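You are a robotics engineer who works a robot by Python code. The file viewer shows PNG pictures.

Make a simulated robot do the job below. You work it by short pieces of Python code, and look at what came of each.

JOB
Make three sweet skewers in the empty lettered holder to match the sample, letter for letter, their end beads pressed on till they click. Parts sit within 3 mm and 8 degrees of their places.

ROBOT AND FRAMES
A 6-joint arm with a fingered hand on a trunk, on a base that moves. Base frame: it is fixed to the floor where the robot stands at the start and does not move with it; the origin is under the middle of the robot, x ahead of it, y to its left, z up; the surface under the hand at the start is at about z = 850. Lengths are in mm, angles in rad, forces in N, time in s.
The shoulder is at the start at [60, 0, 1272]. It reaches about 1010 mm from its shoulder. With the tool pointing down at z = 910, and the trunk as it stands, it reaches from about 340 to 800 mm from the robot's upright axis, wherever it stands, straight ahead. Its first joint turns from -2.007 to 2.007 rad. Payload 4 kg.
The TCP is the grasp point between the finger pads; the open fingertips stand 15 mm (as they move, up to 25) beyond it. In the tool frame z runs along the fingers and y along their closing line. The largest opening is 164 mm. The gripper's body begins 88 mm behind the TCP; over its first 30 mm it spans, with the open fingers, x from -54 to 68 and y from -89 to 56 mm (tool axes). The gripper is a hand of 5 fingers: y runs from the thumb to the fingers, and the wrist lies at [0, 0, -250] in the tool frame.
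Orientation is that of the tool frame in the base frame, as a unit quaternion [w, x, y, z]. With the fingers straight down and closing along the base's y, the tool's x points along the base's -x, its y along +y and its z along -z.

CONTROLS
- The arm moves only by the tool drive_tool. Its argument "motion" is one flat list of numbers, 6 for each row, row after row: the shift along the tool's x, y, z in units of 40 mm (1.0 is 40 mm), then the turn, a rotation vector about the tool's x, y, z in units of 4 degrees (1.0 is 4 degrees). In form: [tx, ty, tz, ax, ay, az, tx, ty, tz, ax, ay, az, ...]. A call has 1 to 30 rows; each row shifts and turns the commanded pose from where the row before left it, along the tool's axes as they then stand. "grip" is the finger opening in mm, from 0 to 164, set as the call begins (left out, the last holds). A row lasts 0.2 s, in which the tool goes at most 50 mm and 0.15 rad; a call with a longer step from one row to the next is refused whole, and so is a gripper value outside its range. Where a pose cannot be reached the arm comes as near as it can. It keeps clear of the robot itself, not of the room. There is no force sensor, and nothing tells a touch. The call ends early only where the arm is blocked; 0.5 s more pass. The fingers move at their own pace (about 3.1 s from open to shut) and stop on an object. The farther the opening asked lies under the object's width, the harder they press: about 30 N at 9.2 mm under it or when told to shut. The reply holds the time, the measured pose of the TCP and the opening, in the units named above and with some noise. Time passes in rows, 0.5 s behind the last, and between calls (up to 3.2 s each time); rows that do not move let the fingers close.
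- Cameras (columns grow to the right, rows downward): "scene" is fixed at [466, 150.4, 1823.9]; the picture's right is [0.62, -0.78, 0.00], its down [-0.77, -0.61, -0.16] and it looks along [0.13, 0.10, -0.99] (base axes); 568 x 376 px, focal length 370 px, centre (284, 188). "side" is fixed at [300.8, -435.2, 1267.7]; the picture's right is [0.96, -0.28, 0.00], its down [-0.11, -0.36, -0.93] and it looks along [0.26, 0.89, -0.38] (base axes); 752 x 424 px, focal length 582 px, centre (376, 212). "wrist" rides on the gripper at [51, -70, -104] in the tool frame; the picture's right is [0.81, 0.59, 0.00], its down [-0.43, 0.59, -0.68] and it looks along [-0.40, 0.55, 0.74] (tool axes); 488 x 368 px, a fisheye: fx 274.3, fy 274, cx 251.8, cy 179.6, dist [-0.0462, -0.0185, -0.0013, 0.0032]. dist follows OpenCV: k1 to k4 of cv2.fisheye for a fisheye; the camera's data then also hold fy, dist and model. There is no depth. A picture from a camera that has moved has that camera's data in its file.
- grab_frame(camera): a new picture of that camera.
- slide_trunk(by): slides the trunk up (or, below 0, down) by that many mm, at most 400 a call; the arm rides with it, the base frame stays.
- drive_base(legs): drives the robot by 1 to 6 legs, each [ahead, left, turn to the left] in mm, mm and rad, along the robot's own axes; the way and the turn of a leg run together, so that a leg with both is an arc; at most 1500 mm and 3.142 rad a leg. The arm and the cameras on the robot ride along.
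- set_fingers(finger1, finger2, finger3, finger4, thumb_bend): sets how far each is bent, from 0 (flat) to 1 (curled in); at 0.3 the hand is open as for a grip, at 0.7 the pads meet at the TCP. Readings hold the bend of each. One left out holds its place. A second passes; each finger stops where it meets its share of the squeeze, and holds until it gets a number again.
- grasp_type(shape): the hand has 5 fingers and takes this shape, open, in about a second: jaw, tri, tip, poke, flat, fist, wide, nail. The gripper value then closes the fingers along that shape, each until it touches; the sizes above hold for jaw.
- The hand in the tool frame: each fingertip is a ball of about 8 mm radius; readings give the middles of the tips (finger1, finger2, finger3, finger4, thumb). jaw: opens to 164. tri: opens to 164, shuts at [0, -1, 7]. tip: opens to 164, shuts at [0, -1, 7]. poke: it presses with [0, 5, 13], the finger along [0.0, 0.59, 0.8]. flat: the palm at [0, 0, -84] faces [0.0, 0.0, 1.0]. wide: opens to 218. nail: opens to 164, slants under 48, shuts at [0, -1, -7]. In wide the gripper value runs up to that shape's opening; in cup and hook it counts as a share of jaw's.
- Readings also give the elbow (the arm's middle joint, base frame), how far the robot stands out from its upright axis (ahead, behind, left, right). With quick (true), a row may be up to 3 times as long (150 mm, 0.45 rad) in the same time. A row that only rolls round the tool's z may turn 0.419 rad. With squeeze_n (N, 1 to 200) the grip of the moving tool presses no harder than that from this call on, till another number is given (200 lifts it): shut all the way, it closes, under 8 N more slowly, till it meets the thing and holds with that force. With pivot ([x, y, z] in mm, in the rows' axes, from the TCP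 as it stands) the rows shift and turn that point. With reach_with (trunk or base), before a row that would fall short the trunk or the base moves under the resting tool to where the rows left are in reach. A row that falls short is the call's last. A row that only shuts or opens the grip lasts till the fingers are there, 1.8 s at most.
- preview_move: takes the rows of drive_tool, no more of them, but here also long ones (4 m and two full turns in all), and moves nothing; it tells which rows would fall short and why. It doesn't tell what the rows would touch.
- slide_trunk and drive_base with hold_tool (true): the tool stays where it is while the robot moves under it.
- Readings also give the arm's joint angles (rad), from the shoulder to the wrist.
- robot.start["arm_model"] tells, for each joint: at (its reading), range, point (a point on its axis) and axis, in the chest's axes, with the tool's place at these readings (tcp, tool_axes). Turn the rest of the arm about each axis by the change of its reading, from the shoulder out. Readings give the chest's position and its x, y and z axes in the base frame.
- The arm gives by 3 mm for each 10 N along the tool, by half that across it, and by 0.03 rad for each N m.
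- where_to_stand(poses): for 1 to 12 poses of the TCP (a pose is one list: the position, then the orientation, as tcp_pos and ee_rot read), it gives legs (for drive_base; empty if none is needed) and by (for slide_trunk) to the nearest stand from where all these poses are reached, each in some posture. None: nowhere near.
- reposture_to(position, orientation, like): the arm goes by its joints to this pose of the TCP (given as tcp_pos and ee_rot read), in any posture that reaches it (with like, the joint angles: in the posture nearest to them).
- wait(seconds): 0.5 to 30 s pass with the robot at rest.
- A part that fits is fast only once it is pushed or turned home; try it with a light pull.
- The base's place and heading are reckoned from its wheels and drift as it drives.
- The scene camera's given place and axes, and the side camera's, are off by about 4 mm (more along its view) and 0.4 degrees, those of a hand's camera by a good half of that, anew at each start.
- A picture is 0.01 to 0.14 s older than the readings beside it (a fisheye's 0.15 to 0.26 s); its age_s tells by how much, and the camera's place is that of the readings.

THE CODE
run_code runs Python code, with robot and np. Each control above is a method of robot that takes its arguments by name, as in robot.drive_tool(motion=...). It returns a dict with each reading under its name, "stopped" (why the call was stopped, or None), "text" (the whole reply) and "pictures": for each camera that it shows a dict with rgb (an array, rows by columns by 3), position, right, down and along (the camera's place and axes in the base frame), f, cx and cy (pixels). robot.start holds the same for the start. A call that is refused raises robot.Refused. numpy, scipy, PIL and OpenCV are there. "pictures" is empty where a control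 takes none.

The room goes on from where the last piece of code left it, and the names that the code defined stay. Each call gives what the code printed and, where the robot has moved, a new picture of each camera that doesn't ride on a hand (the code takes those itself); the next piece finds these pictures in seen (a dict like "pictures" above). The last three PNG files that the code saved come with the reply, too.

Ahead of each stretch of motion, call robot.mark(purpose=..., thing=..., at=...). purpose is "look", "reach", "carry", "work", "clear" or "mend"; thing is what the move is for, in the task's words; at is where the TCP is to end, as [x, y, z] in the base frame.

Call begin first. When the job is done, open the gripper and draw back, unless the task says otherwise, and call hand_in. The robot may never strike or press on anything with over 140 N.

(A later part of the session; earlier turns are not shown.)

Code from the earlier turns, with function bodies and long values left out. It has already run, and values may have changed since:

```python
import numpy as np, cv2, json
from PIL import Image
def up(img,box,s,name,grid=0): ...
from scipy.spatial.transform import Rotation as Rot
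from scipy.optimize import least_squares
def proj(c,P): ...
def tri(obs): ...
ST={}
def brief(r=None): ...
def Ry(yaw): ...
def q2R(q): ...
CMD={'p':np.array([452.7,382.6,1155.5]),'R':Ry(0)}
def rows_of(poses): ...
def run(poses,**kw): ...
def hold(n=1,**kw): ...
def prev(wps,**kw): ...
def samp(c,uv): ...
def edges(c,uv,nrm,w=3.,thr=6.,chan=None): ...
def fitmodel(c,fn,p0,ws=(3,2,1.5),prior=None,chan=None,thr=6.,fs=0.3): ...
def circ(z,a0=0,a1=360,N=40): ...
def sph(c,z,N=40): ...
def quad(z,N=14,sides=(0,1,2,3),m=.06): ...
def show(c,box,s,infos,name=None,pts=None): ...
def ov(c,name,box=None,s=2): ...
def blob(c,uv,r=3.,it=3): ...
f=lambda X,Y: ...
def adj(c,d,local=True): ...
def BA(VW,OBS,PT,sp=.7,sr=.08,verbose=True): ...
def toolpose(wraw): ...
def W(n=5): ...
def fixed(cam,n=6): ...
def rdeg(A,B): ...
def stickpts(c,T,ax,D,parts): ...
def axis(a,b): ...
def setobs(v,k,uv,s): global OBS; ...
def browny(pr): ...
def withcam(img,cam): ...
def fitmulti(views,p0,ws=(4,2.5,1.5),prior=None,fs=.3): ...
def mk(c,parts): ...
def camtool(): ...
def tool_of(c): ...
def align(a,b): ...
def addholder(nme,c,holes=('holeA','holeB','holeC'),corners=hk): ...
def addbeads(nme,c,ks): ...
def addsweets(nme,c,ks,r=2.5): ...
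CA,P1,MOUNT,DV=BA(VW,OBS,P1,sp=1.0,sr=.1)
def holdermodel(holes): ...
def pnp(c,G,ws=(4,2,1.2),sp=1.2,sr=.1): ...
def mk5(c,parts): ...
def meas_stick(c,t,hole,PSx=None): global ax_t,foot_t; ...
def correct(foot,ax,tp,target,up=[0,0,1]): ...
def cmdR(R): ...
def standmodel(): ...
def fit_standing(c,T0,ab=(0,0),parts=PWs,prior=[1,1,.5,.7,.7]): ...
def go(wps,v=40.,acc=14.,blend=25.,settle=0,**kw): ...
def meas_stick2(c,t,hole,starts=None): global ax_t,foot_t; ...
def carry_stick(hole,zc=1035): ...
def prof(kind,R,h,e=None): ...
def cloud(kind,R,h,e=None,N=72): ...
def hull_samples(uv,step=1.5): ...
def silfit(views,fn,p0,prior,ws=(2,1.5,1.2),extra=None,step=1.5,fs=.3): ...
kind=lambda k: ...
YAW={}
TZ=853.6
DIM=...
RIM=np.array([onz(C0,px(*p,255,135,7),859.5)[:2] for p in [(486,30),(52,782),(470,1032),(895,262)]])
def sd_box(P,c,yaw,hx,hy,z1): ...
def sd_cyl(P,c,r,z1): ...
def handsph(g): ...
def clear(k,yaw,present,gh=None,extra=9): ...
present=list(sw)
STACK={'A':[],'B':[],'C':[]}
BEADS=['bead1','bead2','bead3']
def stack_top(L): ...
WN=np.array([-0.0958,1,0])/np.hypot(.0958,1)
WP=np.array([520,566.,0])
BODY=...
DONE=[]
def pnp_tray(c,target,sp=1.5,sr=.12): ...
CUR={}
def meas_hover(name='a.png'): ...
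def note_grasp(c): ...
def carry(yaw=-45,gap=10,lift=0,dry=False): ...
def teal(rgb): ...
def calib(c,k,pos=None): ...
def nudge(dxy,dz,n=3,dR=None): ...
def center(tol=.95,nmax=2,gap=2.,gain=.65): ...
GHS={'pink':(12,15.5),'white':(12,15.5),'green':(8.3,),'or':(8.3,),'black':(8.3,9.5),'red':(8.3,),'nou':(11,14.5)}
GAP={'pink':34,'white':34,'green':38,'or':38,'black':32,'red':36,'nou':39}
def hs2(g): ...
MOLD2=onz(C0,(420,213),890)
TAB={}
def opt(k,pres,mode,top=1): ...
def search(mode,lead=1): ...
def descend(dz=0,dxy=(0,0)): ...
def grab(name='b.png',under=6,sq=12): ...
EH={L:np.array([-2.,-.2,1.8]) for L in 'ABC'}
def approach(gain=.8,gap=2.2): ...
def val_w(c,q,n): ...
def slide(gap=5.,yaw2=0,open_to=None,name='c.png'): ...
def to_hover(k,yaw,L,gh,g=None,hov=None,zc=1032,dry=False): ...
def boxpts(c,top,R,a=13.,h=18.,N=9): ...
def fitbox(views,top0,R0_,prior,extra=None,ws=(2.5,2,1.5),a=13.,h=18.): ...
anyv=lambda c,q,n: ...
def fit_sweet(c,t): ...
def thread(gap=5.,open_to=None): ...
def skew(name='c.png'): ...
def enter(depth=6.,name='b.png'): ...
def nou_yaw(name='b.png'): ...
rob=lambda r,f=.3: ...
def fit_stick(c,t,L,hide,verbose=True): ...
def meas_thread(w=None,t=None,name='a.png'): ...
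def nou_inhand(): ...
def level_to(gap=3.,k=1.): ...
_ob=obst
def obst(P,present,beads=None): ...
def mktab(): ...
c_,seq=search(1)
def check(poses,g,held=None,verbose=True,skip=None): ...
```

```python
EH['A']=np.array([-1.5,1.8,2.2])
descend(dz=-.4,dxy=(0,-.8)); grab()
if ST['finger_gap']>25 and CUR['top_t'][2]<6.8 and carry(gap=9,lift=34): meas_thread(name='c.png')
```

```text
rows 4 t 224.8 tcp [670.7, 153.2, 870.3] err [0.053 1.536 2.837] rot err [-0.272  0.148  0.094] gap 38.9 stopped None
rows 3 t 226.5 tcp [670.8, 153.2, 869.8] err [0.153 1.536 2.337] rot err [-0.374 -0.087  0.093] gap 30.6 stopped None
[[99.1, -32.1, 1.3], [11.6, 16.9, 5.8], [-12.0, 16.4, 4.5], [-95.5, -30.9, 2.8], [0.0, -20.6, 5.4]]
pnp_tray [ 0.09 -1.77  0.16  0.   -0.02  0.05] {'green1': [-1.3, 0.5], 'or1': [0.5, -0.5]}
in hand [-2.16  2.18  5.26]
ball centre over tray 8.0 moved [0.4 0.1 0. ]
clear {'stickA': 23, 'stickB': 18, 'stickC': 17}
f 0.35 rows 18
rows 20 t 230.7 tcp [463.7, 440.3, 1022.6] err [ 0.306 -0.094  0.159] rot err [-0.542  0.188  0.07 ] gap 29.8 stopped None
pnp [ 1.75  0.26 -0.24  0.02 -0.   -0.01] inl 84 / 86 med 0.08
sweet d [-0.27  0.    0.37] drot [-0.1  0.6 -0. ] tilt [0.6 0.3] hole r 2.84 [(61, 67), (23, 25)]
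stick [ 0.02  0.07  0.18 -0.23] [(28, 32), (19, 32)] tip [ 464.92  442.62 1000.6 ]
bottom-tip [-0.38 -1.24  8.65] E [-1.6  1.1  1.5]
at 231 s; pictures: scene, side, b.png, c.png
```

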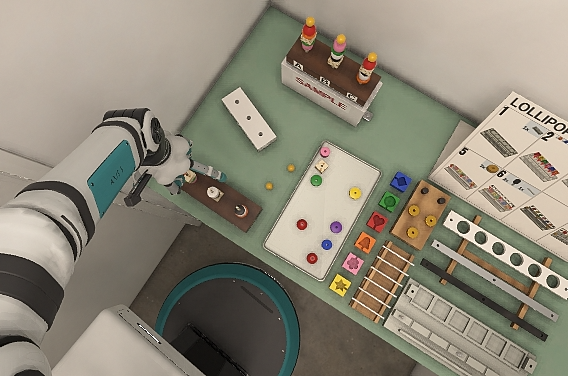

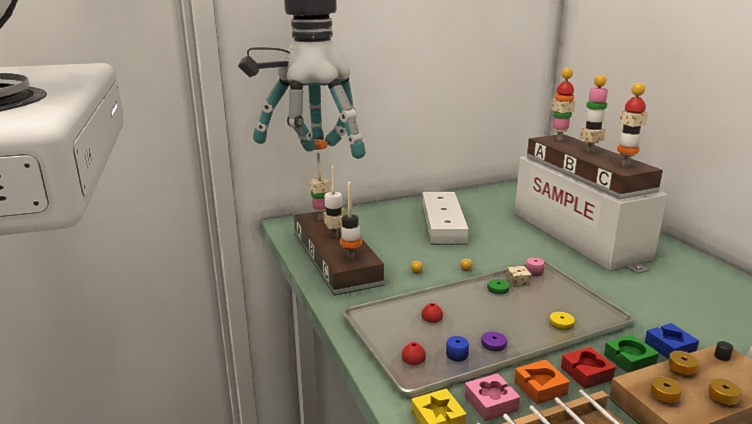

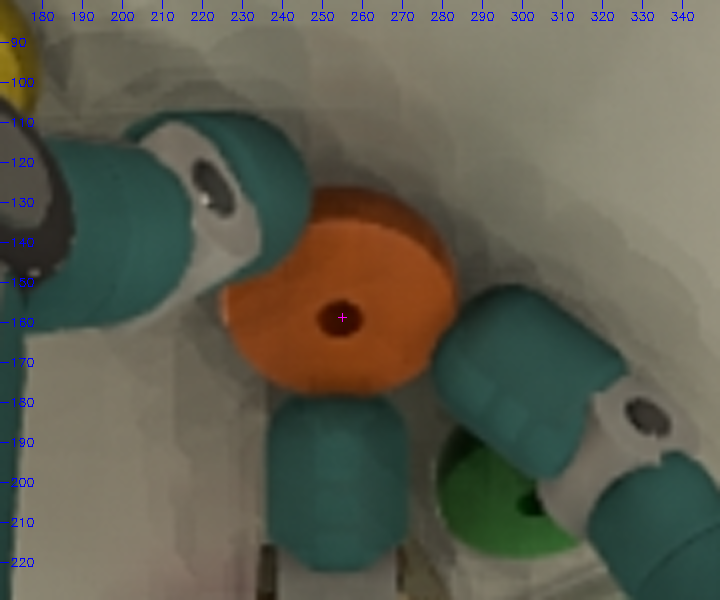

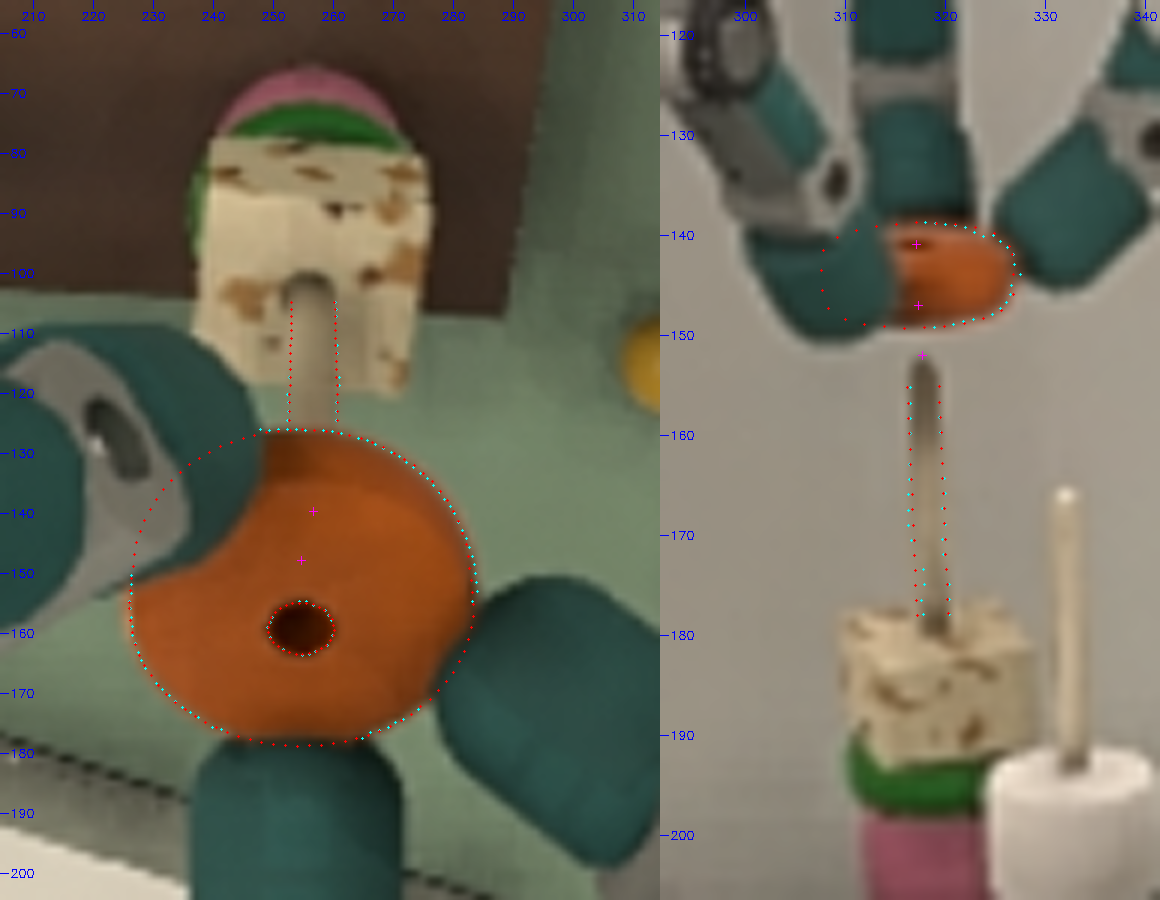

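```python
if thread(open_to=38):
    to_hover('red1',-60,'A',8.3); meas_hover(); calib(CUR['c'],'red1')
```

```text
rows 4 t 231.6 tcp [464.1, 441.8, 1018.9] err [0.383 0.353 2.914] rot err [-0.542  0.188  0.07 ] gap 29.8 stopped None
pnp [ 0.04  1.48 -1.84  0.02 -0.   -0.07] inl 82 / 84 med 0.07
sweet d [ 0.21  0.   -0.31] drot [ 0.3 -0.2 -0. ] tilt [ 0.4 -0.2] hole r 2.83 [(59, 66), (17, 24)]
stick [ 0.04  0.02  0.17 -0.24] [(28, 32), (13, 32)] tip [ 464.91  442.56 1000.6 ]
bottom-tip [0.51 0.51 3.8 ] E [-1.3  1.6  3.4]
rows 6 t 232.9 tcp [464.0, 444.2, 1007.4] err [0.437 2.906 1.21 ] rot err [-0.542  0.188  0.07 ] gap 29.8 stopped None
pnp [-0.03  0.88 -0.42  0.01 -0.   -0.03] inl 77 / 80 med 0.08
sweet d [-0.05  0.18 -0.11] drot [-0.3 -0.4 -0. ] tilt [-0.   0.1] hole r 2.85 [(58, 67), (20, 24)]
stick [0.02 0.06 0.12 0.6 ] [(32, 32), (19, 32)] tip [ 464.79  444.29 1000.59]
bottom-tip [ 0.38  0.25 -6.9 ] E [-1.4  3.1  2.6]
lost -0.9 slip 0.11
turn 0
clear {'stickB': 11}
rows 5 t 234.2 tcp [465.8, 440.5, 972.6] err [2.786 0.361 0.807] rot err [-0.547  0.272  0.22 ] gap 29.8 stopped None
rows 2 t 235.9 tcp [465.9, 440.7, 972.9] err [2.886 0.561 1.107] rot err [-0.485  0.122  0.071] gap 37.3 stopped None
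clear {'stickA': 14, 'stickB': 12, 'stickC': 7, 'holder': 15}
f 0.65 rows 15
rows 17 t 239.5 tcp [548.4, 156.8, 893.3] err [-0.486  0.566  1.7  ] rot err [-0.258  0.251  0.248] gap 37.4 stopped None
pnp_tray [-0.75 -1.61  0.58  0.14  0.02 -0.04] {'nou1': [-0.8, 0.1], 'green1': [0.3, -0.1], 'yellow': [0.4, -0.3], 'red1': [0.0, -0.0], 'red2': [-0.2, 0.1]}
target seen [ 0.02 -0.02  0.  ] tp-tgt [-3.58  1.36 23.25] E [-3.1  1.1  0.6] rot [0.   0.02 0.03]
calib red1 [14.17 18.1   0.67 -0.  ] 65 66
at 240 s; pictures: scene, side, b.png, c.png, a.png
```

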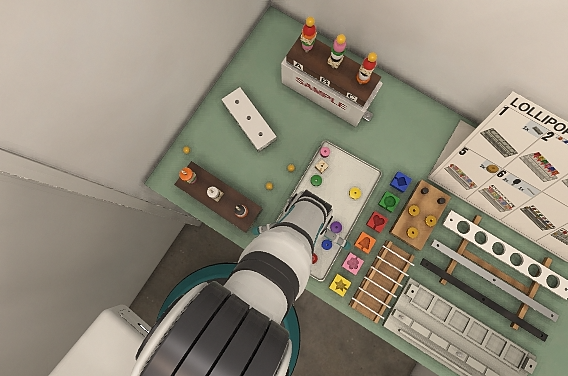

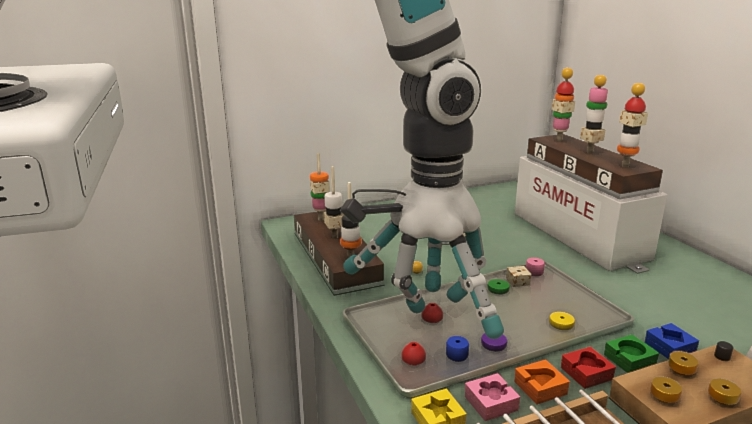

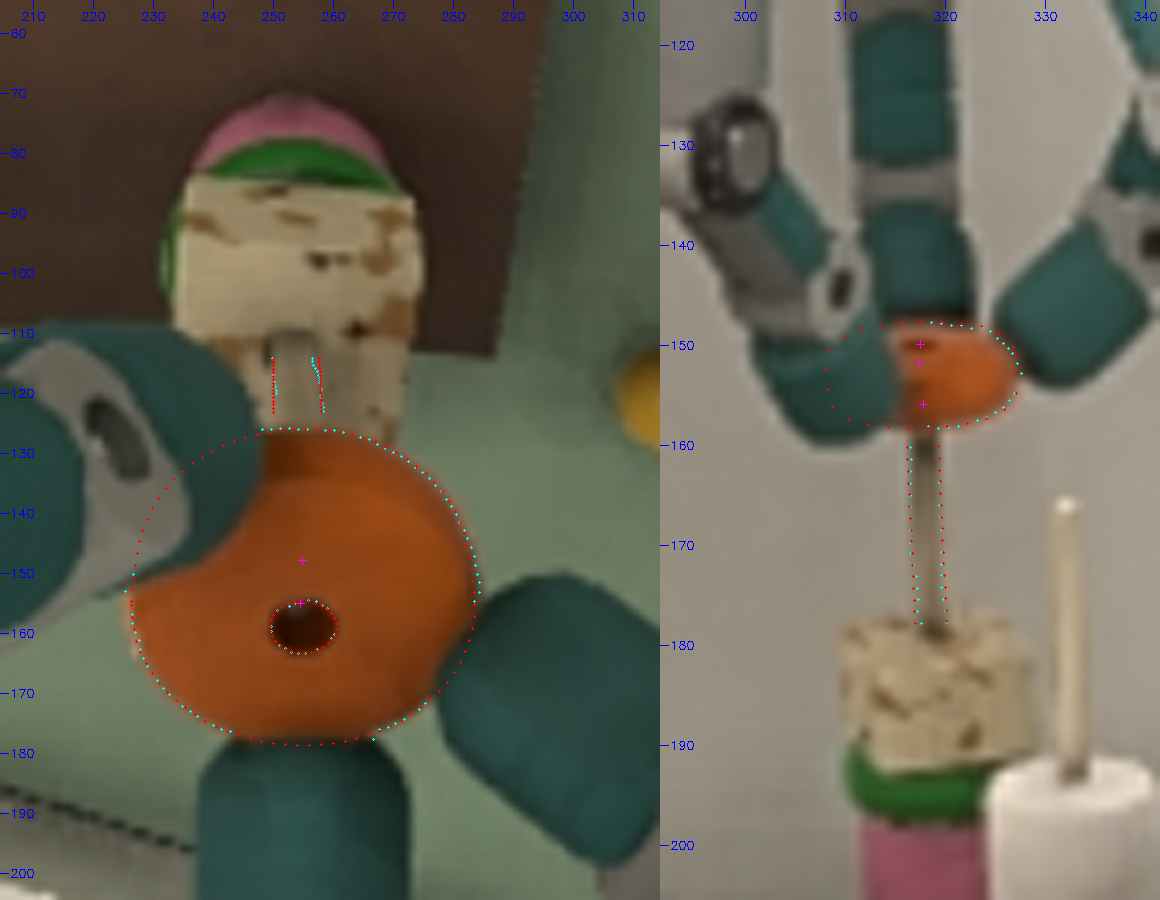

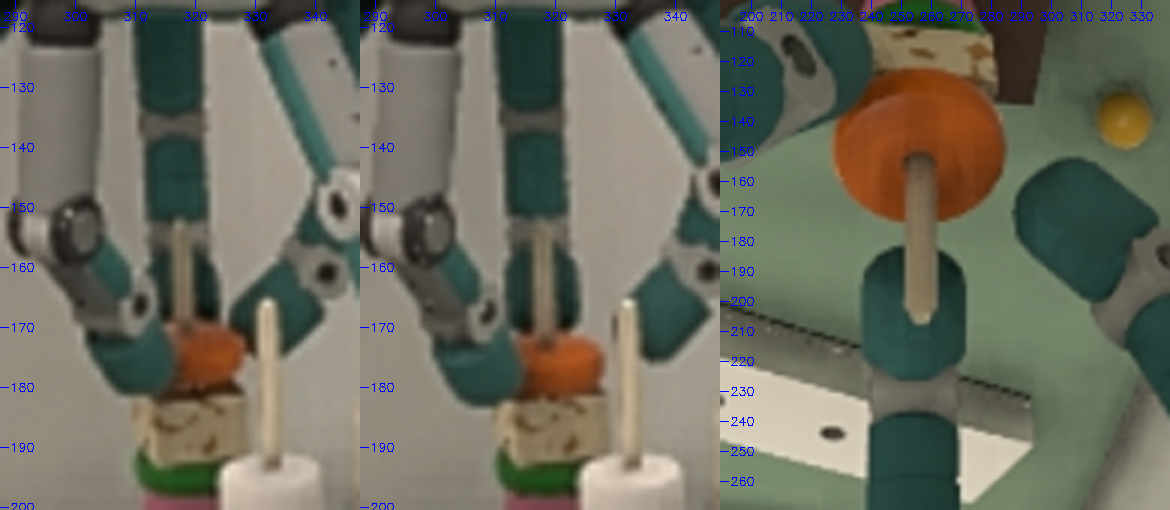

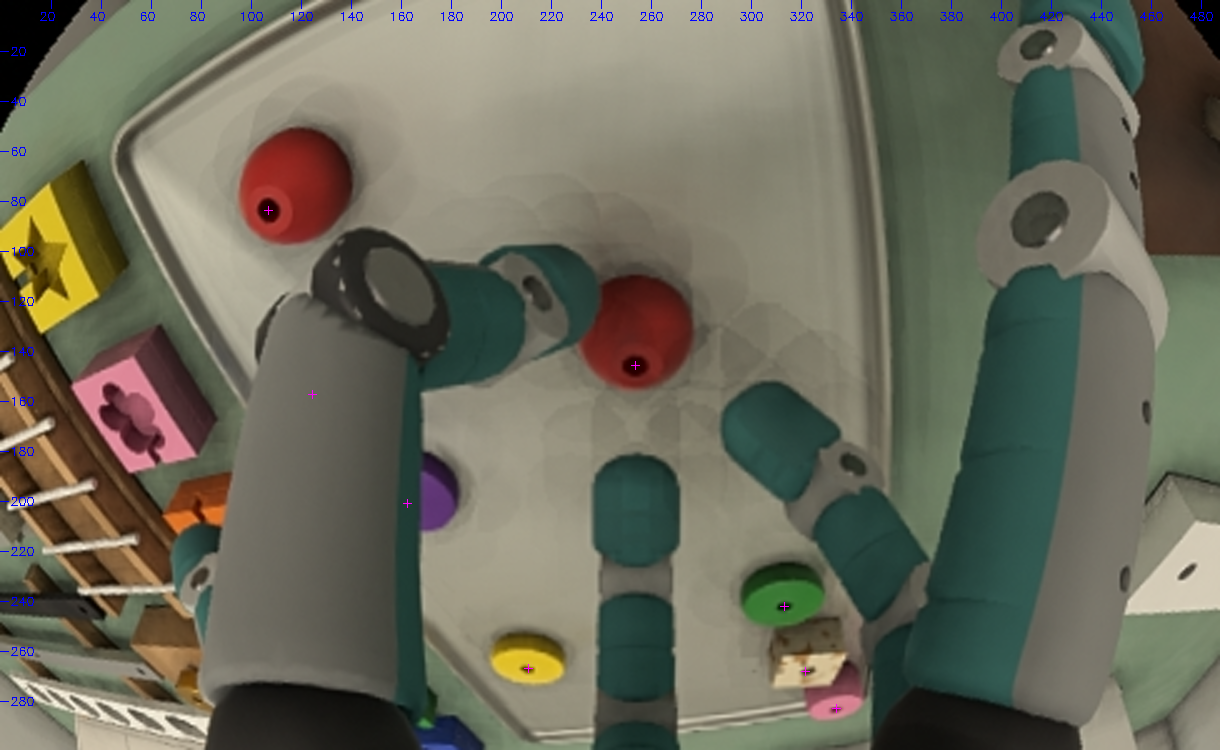

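```python
import inspect
c=CUR['c']; t=fixed('side')
u=proj(t,P1['red2']).astype(int)
Image.fromarray(np.hstack([up(c['rgb'],(88,42,148,102),10,None,10),up(t['rgb'],(u[0]-20,u[1]-10,u[0]+20,u[1]+30),15,None,10)])).save('a.png')
```

```text
at 240 s; pictures: a.png
```

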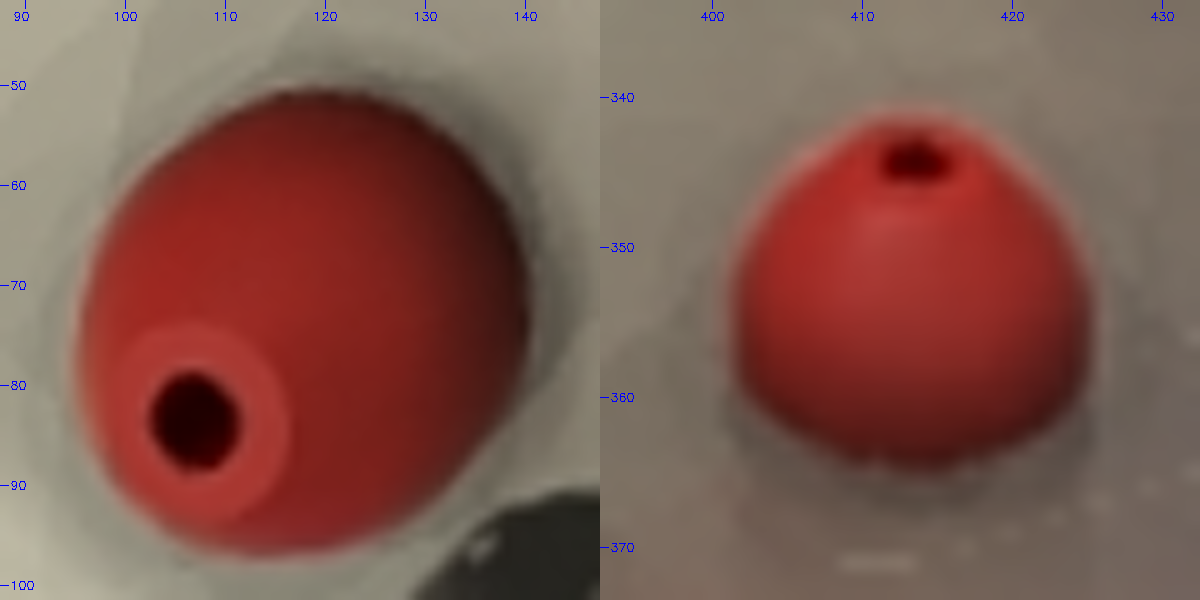

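```python
def gprof(R,h,pw,rt=6.0):
    s=np.linspace(0,1,14); return np.array([(R-.5,0)]+[(R-(R-rt)*x**pw,.5+(h-.5)*x) for x in s])
def gcloud(pr,N=72):
    A=np.radians(np.linspace(0,360,N,endpoint=False)); return np.stack([pr[:,0,None]*np.cos(A),pr[:,0,None]*np.sin(A),pr[:,1,None]+0*A],-1).reshape(-1,3)
ub=blob(c,blob(c,proj(c,P1['red2']),9,2),8.)
fn=lambda p:gcloud(gprof(p[2],p[3],p[4],p[5]))+[p[0],p[1],TZ]
p,I=silfit([(c,None),(t,None)],fn,[*P1['red2'][:2],14,20,2.8,6],[2,2,1,2,2,.3],ws=(2.5,1.5,1.2),extra=lambda x:2*(proj(c,np.array([x[0],x[1],TZ+x[3]]))-ub))
print(p.round(2),P1['red2'],[(i['n'],i['N'],i['med']) for i in I])
print(gprof(*p[2:]).round(1).tolist())
ph,Ih=fitmodel(c,circ(TZ+p[3],N=30),[*p[:2],6],ws=(1.5,1.2),chan=lambda pr:pr.max(-1),thr=1.5); print(ph)
Image.fromarray(np.hstack([show(c,(88,42,148,102),10,[I[0],Ih],None),show(t,(u[0]-20,u[1]-10,u[0]+20,u[1]+30),15,[I[1]],None)])).save('a.png')
```

```text
[498.08  82.6   13.47  19.25   3.61   5.35] [497.884  83.024 873.722] [(65, 83, 0.22964808398732828), (42, 51, 0.2810297958940282)]
[[13.0, 0.0], [13.5, 0.5], [13.5, 1.9], [13.5, 3.4], [13.4, 4.8], [13.4, 6.3], [13.2, 7.7], [13.0, 9.2], [12.6, 10.6], [12.1, 12.0], [11.3, 13.5], [10.3, 14.9], [9.0, 16.4], [7.4, 17.8], [5.3, 19.3]]
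None
at 240 s; pictures: a.png
```

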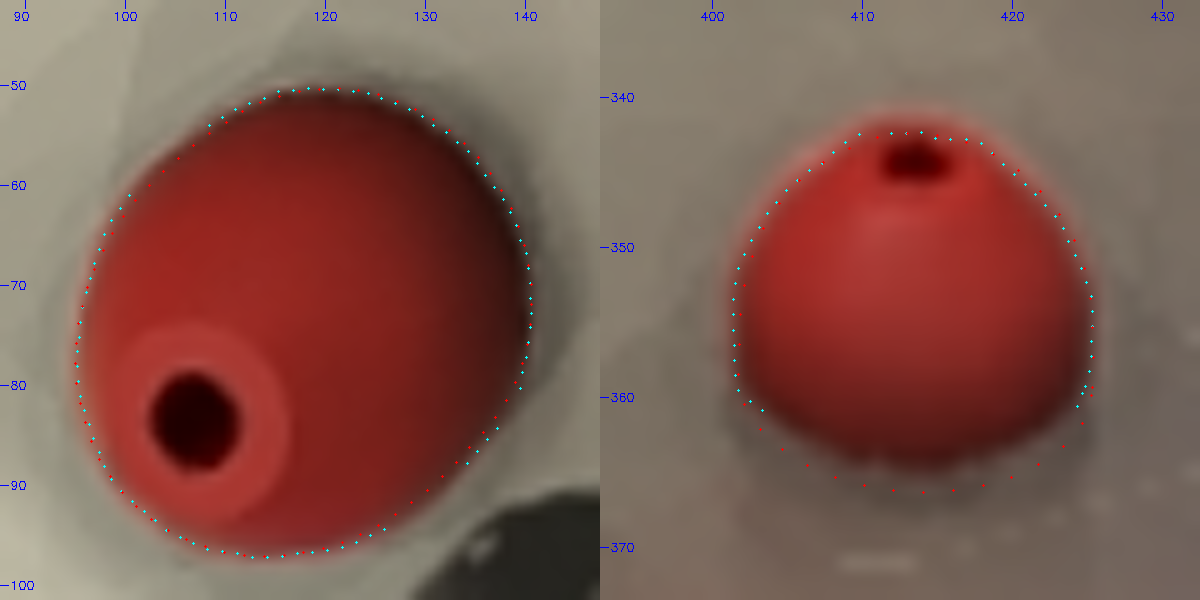

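```python
def gprof2(R,h,z1,pw,rt=6.0):
    s=np.linspace(0,1,12); return np.array([(R-.7,0),(R,.7)]+[(R-(R-rt)*x**pw,z1+(h-z1)*x) for x in s])
def fitg(k,c,t,val=None):
    ub=blob(c,blob(c,proj(c,P1[k]),9,2),8.)
    p=np.r_[P1[k][:2],13.6,20,6,2.,0,-1]; p0=p.copy(); pr=np.array([2,2,1,.5,3,1,2,2])
    for w in (2.5,1.5,1.2):
        M=[]
        for j,cc in enumerate((c,t)):
            P=gcloud(gprof2(*p[2:6]))+[p[0],p[1],TZ]; uv,n=hull_samples(proj(cc,P)+(p[6:8] if j else 0),1.)
            ch=dict(cc); r=cc['rgb'].astype(float); 
            q,ok=edges(cc,uv,n,w,3.,**({'chan':lambda pr:-(pr[...,0]-pr[...,1])} if 'chan' in inspect.signature(edges).parameters else {}))
            if j==0 and val: ok&=val(cc,q,n)
            M.append((q[ok],n[ok]))
        def res(x):
            P=gcloud(gprof2(*x[2:6]))+[x[0],x[1],TZ]
            return np.r_[np.concatenate([((proj(cc,P)+(x[6:8] if j else 0))@n.T).max(0)-(q*n).sum(1) for j,(cc,(q,n)) in enumerate(zip((c,t),M))]),2*(proj(c,np.array([x[0],x[1],TZ+x[3]]))-ub),.3*(x-p0)/pr]
        p=least_squares(res,p,loss='soft_l1',f_scale=.3).x
    print(k,p.round(2),np.median(abs(res(p)))); return p,M
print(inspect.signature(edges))
p,M=fitg('red2',c,t); print(gprof2(*p[2:6]).round(1).tolist())
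p1,M1=fitg('red1',c,t,val_w)
```

```text
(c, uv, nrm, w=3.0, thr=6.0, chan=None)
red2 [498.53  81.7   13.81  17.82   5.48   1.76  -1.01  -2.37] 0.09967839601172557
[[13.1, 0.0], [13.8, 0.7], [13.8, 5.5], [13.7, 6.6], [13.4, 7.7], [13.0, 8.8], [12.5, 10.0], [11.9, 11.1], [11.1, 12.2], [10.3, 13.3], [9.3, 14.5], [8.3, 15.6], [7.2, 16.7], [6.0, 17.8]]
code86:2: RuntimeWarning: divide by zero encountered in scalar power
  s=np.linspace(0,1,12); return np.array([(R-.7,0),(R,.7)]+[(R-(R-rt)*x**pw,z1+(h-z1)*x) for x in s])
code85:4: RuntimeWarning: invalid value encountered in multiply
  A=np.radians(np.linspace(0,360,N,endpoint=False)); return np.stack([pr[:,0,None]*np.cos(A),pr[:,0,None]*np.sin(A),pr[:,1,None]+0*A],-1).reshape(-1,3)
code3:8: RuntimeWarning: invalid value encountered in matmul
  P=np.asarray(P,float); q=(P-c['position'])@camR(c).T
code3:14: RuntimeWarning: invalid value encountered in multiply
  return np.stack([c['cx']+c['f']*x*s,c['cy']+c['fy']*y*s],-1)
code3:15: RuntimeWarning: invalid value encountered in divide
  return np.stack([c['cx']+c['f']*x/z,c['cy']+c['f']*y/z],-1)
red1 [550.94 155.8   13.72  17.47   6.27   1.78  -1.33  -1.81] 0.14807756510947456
at 240 s; pictures: none, as the robot has not moved
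```

```python
print({k:P1[k].round(2).tolist() for k in present})
for k in ('red1','red2','green1','yellow','blue'):
    try:
        ut=blob(t,blob(t,proj(t,P1[k]),3,2),3.); uw=blob(c,blob(c,proj(c,P1[k]),7,2),7.)
        print(k,(ut-proj(t,P1[k])).round(2),(uw-proj(c,P1[k])).round(2))
    except Exception as e: print(k,e)
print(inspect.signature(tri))
I=[dict(q=M[j][0],uv=hull_samples(proj(cc,gcloud(gprof2(*p[2:6]))+[p[0],p[1],TZ]),2.)[0]+(p[6:8] if j else 0)) for j,cc in enumerate((c,t))]
us=proj(t,np.array([[885,326,1090.]]))[0].astype(int)
Image.fromarray(np.hstack([show(c,(88,42,148,102),10,[I[0]],None),show(t,(u[0]-20,u[1]-10,u[0]+20,u[1]+30),15,[I[1]],None)])).save('a.png')
up(t['rgb'],(545,60,665,170),9,'b.png',10);
```

```text
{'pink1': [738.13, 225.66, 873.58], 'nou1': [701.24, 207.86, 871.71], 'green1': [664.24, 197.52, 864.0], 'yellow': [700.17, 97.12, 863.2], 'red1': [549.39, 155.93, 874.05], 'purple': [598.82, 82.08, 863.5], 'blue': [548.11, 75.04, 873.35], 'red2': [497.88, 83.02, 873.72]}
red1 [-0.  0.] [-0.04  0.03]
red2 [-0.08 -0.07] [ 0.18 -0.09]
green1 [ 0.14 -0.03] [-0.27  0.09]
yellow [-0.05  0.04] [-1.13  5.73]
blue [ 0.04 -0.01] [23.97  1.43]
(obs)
at 240 s; pictures: a.png, b.png
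```

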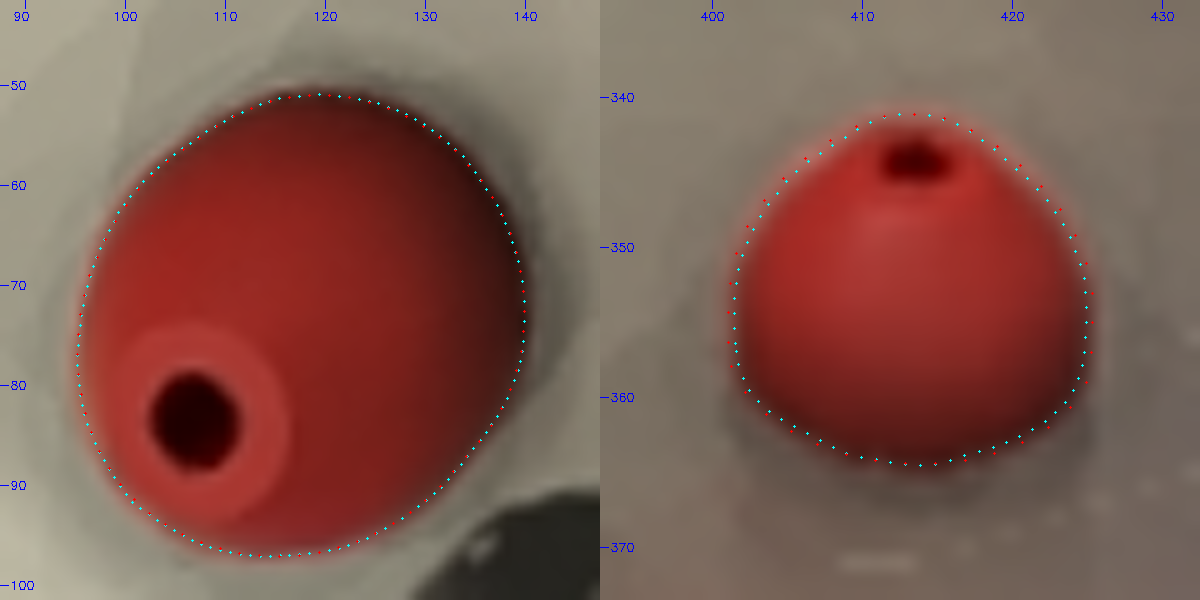

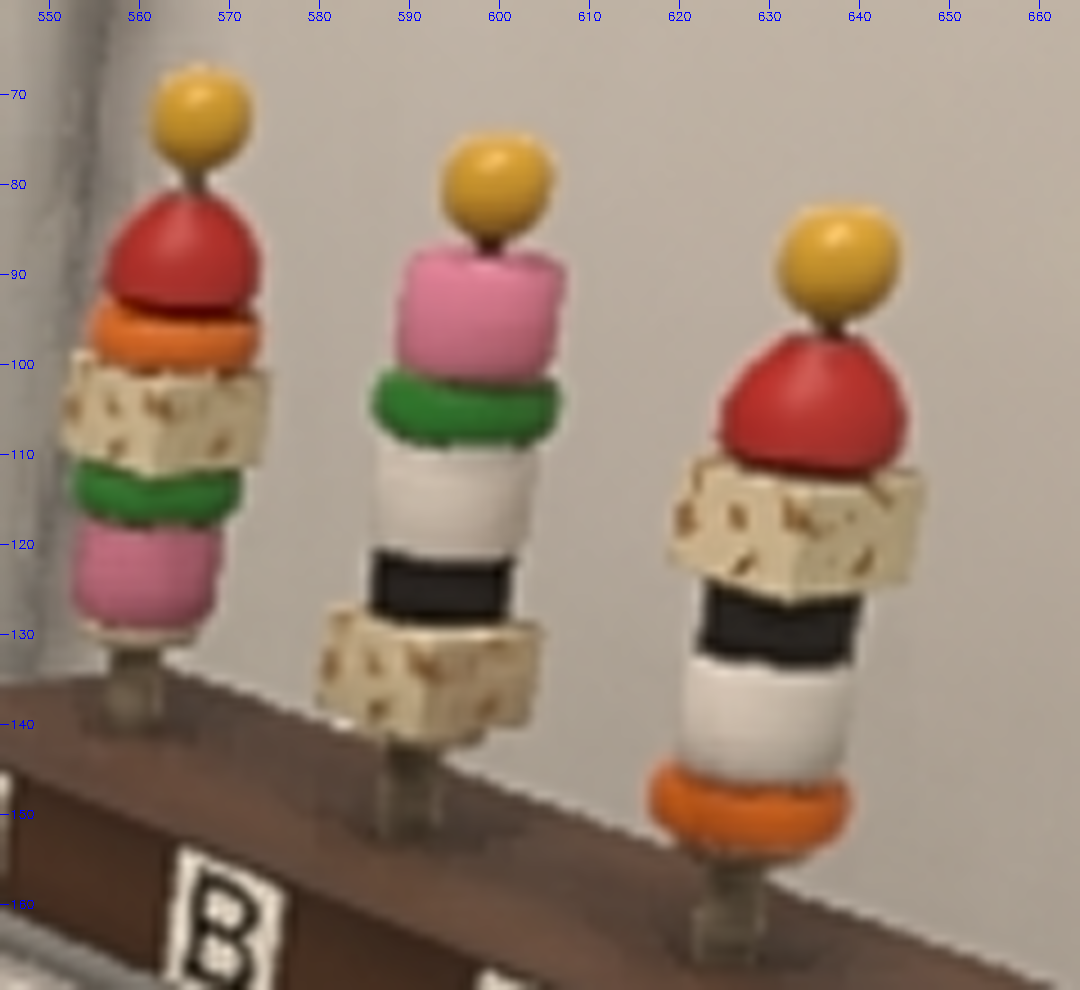

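```python
def gprof3(R,h,z1,pw,e,rt=6.0):
    s=np.linspace(0,1,12); A=np.radians(np.linspace(0,90,5))
    return np.array([(R-e+e*np.sin(a_),e-e*np.cos(a_)) for a_ in A]+[(R-(R-rt)*x**abs(pw),z1+(h-z1)*x) for x in s[1:]]+[(R,z1)])
for k,val in (('red2',None),('red1',val_w)):
    fn=lambda p:gcloud(gprof3(p[0],20.1,*p[1:4]))+P1[k]-[0,0,20.1]
    p,I=silfit([(c,val),(t,None)],fn,[13.9,7.5,1.8,3],[1,3,1,3],ws=(1.5,1.2)); print(k,p.round(2),[(i['n'],i['N'],round(i['med'],2)) for i in I])
    if k=='red2': Image.fromarray(np.hstack([show(c,(88,42,148,102),10,[I[0]],None),show(t,(u[0]-20,u[1]-10,u[0]+20,u[1]+30),15,[I[1]],None)])).save('a.png')
```

```text
red2 [14.07  5.6   1.88  4.04] [(94, 96, 0.13), (57, 75, 0.36)]
red1 [14.06  4.06  2.11  4.4 ] [(64, 65, 0.17), (48, 61, 0.28)]
at 240 s; pictures: a.png
```

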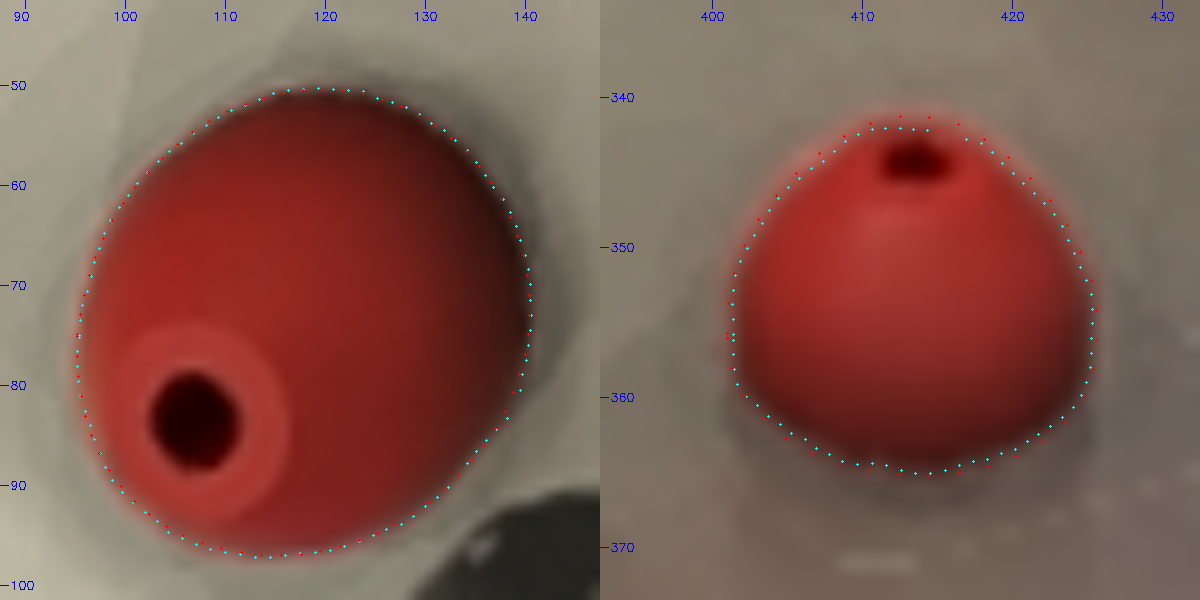

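```python
_prof=prof
def prof(kind,R,h,e=None):
    return gprof3(R,h,5.,2.,4.) if kind=='red' else _prof(kind,R,h,e)
DIM['red']=(14.05,20.1,4.)
descend(dz=-.3); grab(under=4.5)
```

```text
rows 4 t 240.8 tcp [549.7, 154.0, 870.6] err [-0.033 -0.416  2.555] rot err [-0.154  0.215  0.279] gap 37.4 stopped None
rows 3 t 242.2 tcp [549.1, 155.6, 870.0] err [-0.633  1.184  1.955] rot err [-0.253  0.272  0.279] gap 27.6 stopped None
[[101.2, -33.5, -1.0], [11.7, 15.9, 6.8], [-10.8, 15.6, 5.8], [-99.6, -32.9, 0.3], [0.4, -19.0, 4.3]]
pnp_tray [-1.35 -1.35  0.72  0.06  0.06 -0.02] {'green1': [0.0, 0.3], 'yellow': [0.3, -0.6], 'red1': [-0.1, -0.1], 'red2': [-0.0, 0.1]}
in hand [-1.4   1.99 -6.33]
ball centre over tray 7.1 moved [0.1 0.1 0. ]
at 242 s; pictures: scene, side, b.png
```

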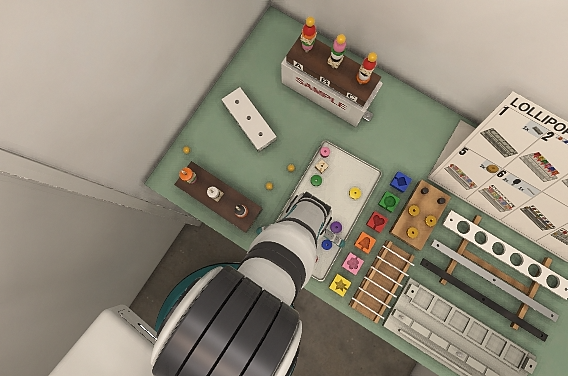

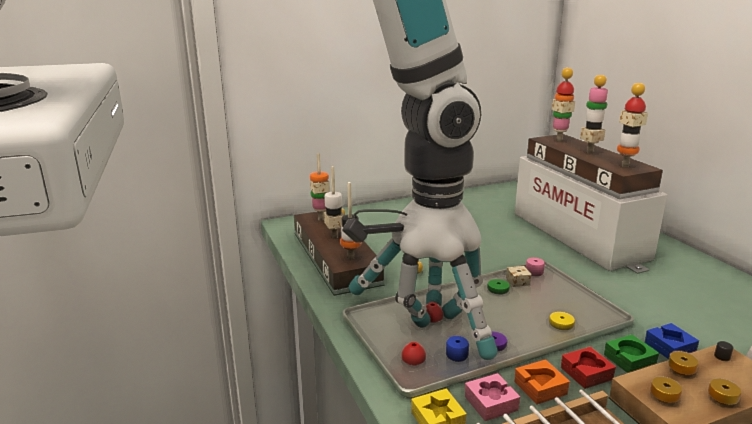

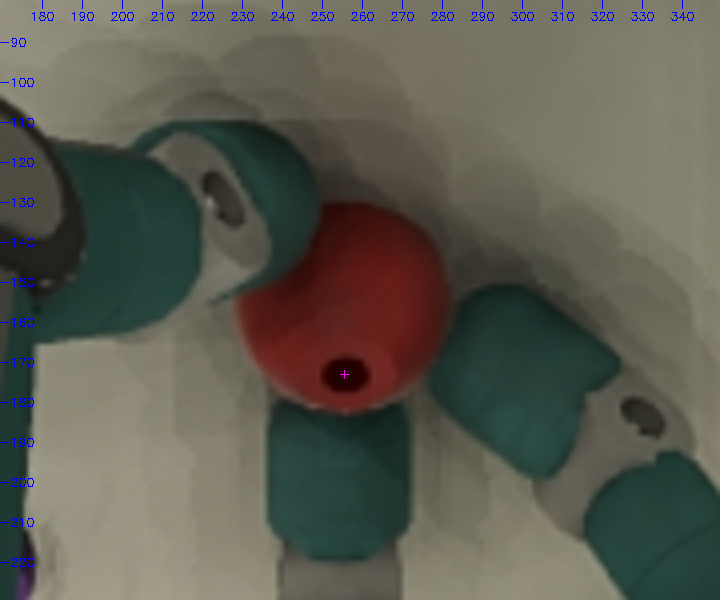

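```python
if carry(gap=12,lift=34): meas_thread(name='c.png')
```

```text
clear {'stickA': 19, 'stickB': 11, 'stickC': 10, 'holder': 13}
f 0.35 rows 16
rows 18 t 246.3 tcp [466.7, 443.9, 1024.6] err [2.82  1.834 0.432] rot err [-0.112  0.113 -0.034] gap 27.1 stopped None
pnp [ 0.43  0.18 -0.32  0.    0.02 -0.03] inl 86 / 88 med 0.06
sweet d [ 0.2   0.07 -0.13] drot [ 0.2 -0.6  0. ] tilt [-0.7 -0.3] hole r 2.88 [(56, 59), (21, 25)]
stick [ 0.06  0.01  0.26 -0.02] [(32, 32), (26, 32)] tip [ 465.12  442.98 1000.6 ]
bottom-tip [ 0.76  2.37 12.01] E [-0.9  2.7  2.3]
at 246 s; pictures: scene, side, c.png
```

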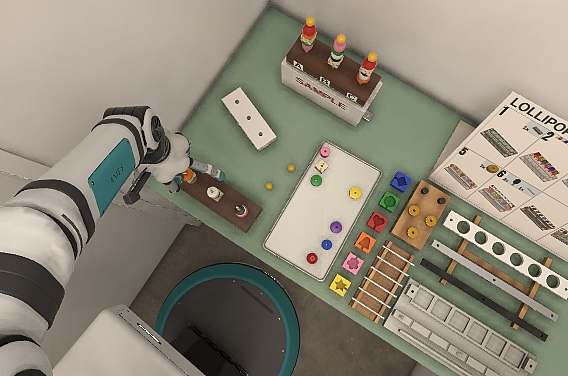

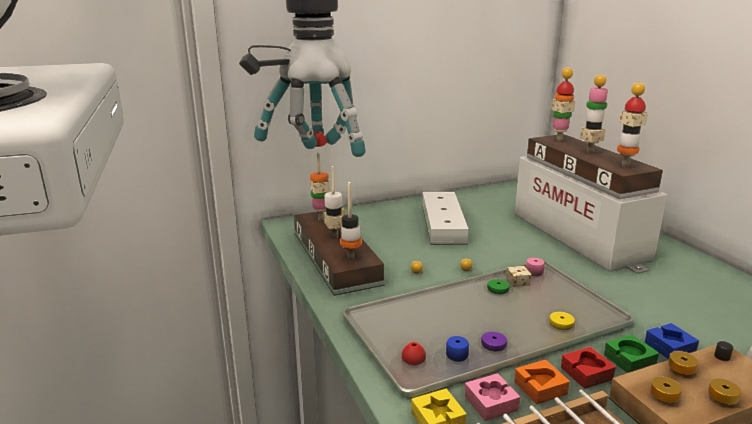

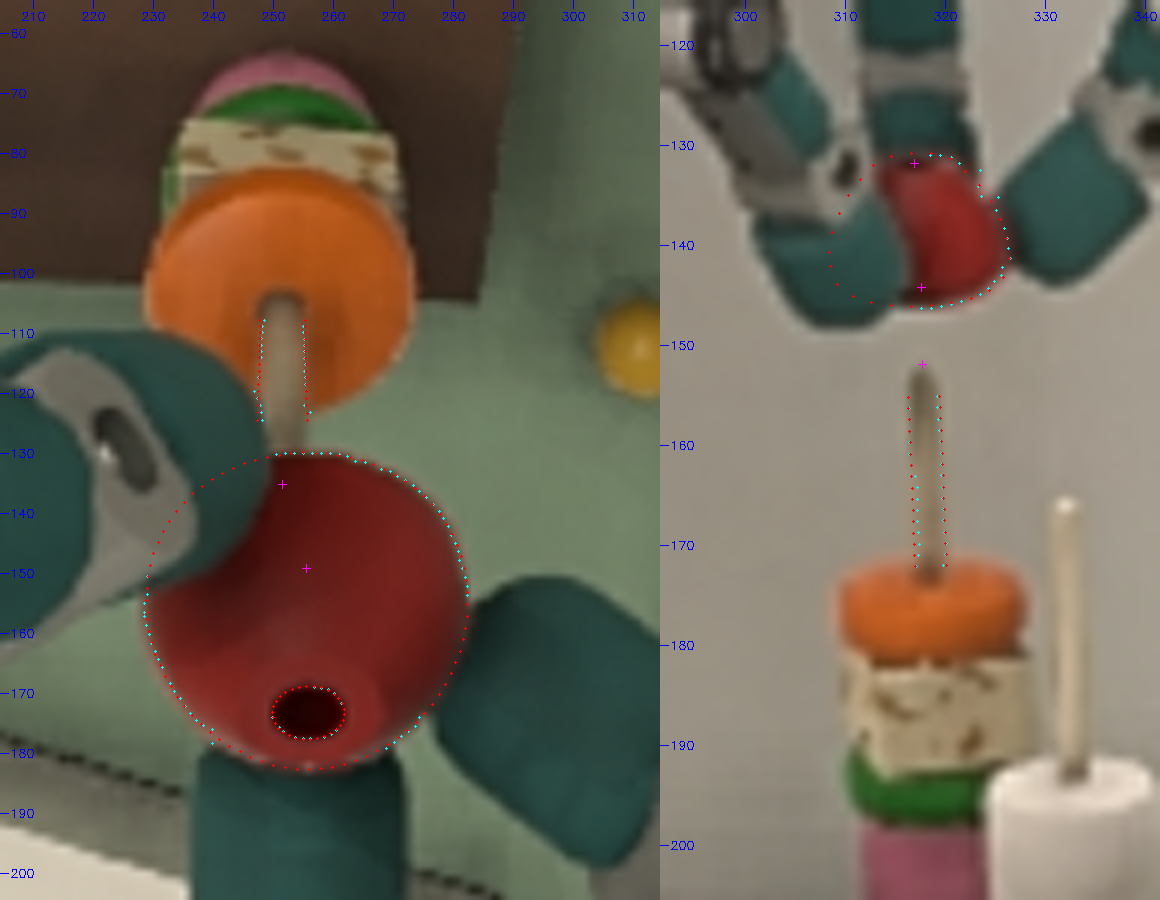

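```python
if thread(open_to=38):
    to_hover('green1',10,'B',8.3); meas_hover()
```

```text
rows 4 t 247.2 tcp [463.9, 441.6, 1014.5] err [0.666 1.55  0.14 ] rot err [-0.112  0.113 -0.034] gap 27.1 stopped None
pnp [ 0.23  1.72 -1.41  0.02 -0.    0.01] inl 81 / 81 med 0.07
sweet d [ 0.25  0.02 -0.4 ] drot [0.2 0.9 0. ] tilt [ 0.1 -0.6] hole r 2.87 [(57, 60), (13, 25)]
stick [ 0.03 -0.05  0.18 -0.2 ] [(32, 32), (27, 32)] tip [ 464.91  442.58 1000.6 ]
bottom-tip [0.53 1.11 3.08] E [-0.6  2.9  3.6]
rows 3 t 247.9 tcp [464.8, 439.6, 1012.8] err [ 1.913  0.273 -0.914] rot err [-0.112  0.113 -0.034] gap 27.1 stopped None
pnp [ 0.07  0.14 -0.83  0.02 -0.   -0.03] inl 79 / 80 med 0.07
sweet d [-0.16 -0.02  0.18] drot [-0.  -0.2 -0. ] tilt [-0.1 -0.7] hole r 2.87 [(56, 60), (23, 25)]
stick [ 0.02 -0.02  0.17 -0.14] [(32, 32), (26, 32)] tip [ 464.9   442.72 1000.6 ]
bottom-tip [ 0.16 -0.17  0.93] E [-0.5  2.5  1.9]
rows 5 t 249.0 tcp [463.7, 438.9, 1007.3] err [ 0.862 -0.477  0.514] rot err [-0.112  0.113 -0.034] gap 27.1 stopped None
pnp [ 0.32  0.41 -0.08  0.    0.01  0.  ] inl 78 / 82 med 0.08
sweet d [ 0.11  0.01 -0.12] drot [-0.1  0.3 -0. ] tilt [ 0.2 -0.5] hole r 2.87 [(57, 60), (21, 25)]
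stick [ 0.03 -0.03  0.17 -0.38] [(32, 32), (32, 32)] tip [ 464.89  442.22 1000.6 ]
bottom-tip [ 0.57 -0.16 -5.03] E [-0.1  2.   3. ]
lost 0.96 slip 0.12
turn 0
clear {'stickB': 14}
rows 5 t 250.4 tcp [462.5, 441.8, 981.9] err [0.524 1.625 1.581] rot err [-0.236  0.076 -0.186] gap 26.9 stopped None
rows 2 t 252.1 tcp [462.4, 441.7, 982.0] err [0.424 1.525 1.681] rot err [-0.236  0.076 -0.186] gap 37.6 stopped None
clear {'stickA': 18, 'stickB': 14, 'stickC': 15}
f 0.65 rows 16
rows 18 t 255.9 tcp [664.6, 200.2, 893.5] err [0.856 2.38  1.9  ] rot err [-0.407  0.103 -0.347] gap 37.6 stopped None
pnp_tray [-1.62 -1.82  0.69  0.   -0.04  0.06] {'pink1': [-0.1, 0.1], 'nou1': [-0.6, -1.1], 'green1': [0.3, 0.2], 'yellow': [0.1, 0.1]}
target seen [ 0.07 -0.21  0.  ] tp-tgt [ 0.15 -0.29 25.11] E [ 0.7 -0.6  2.4] rot [-0.22 -0.04 -0.59]
at 256 s; pictures: scene, side, b.png, c.png, a.png
```

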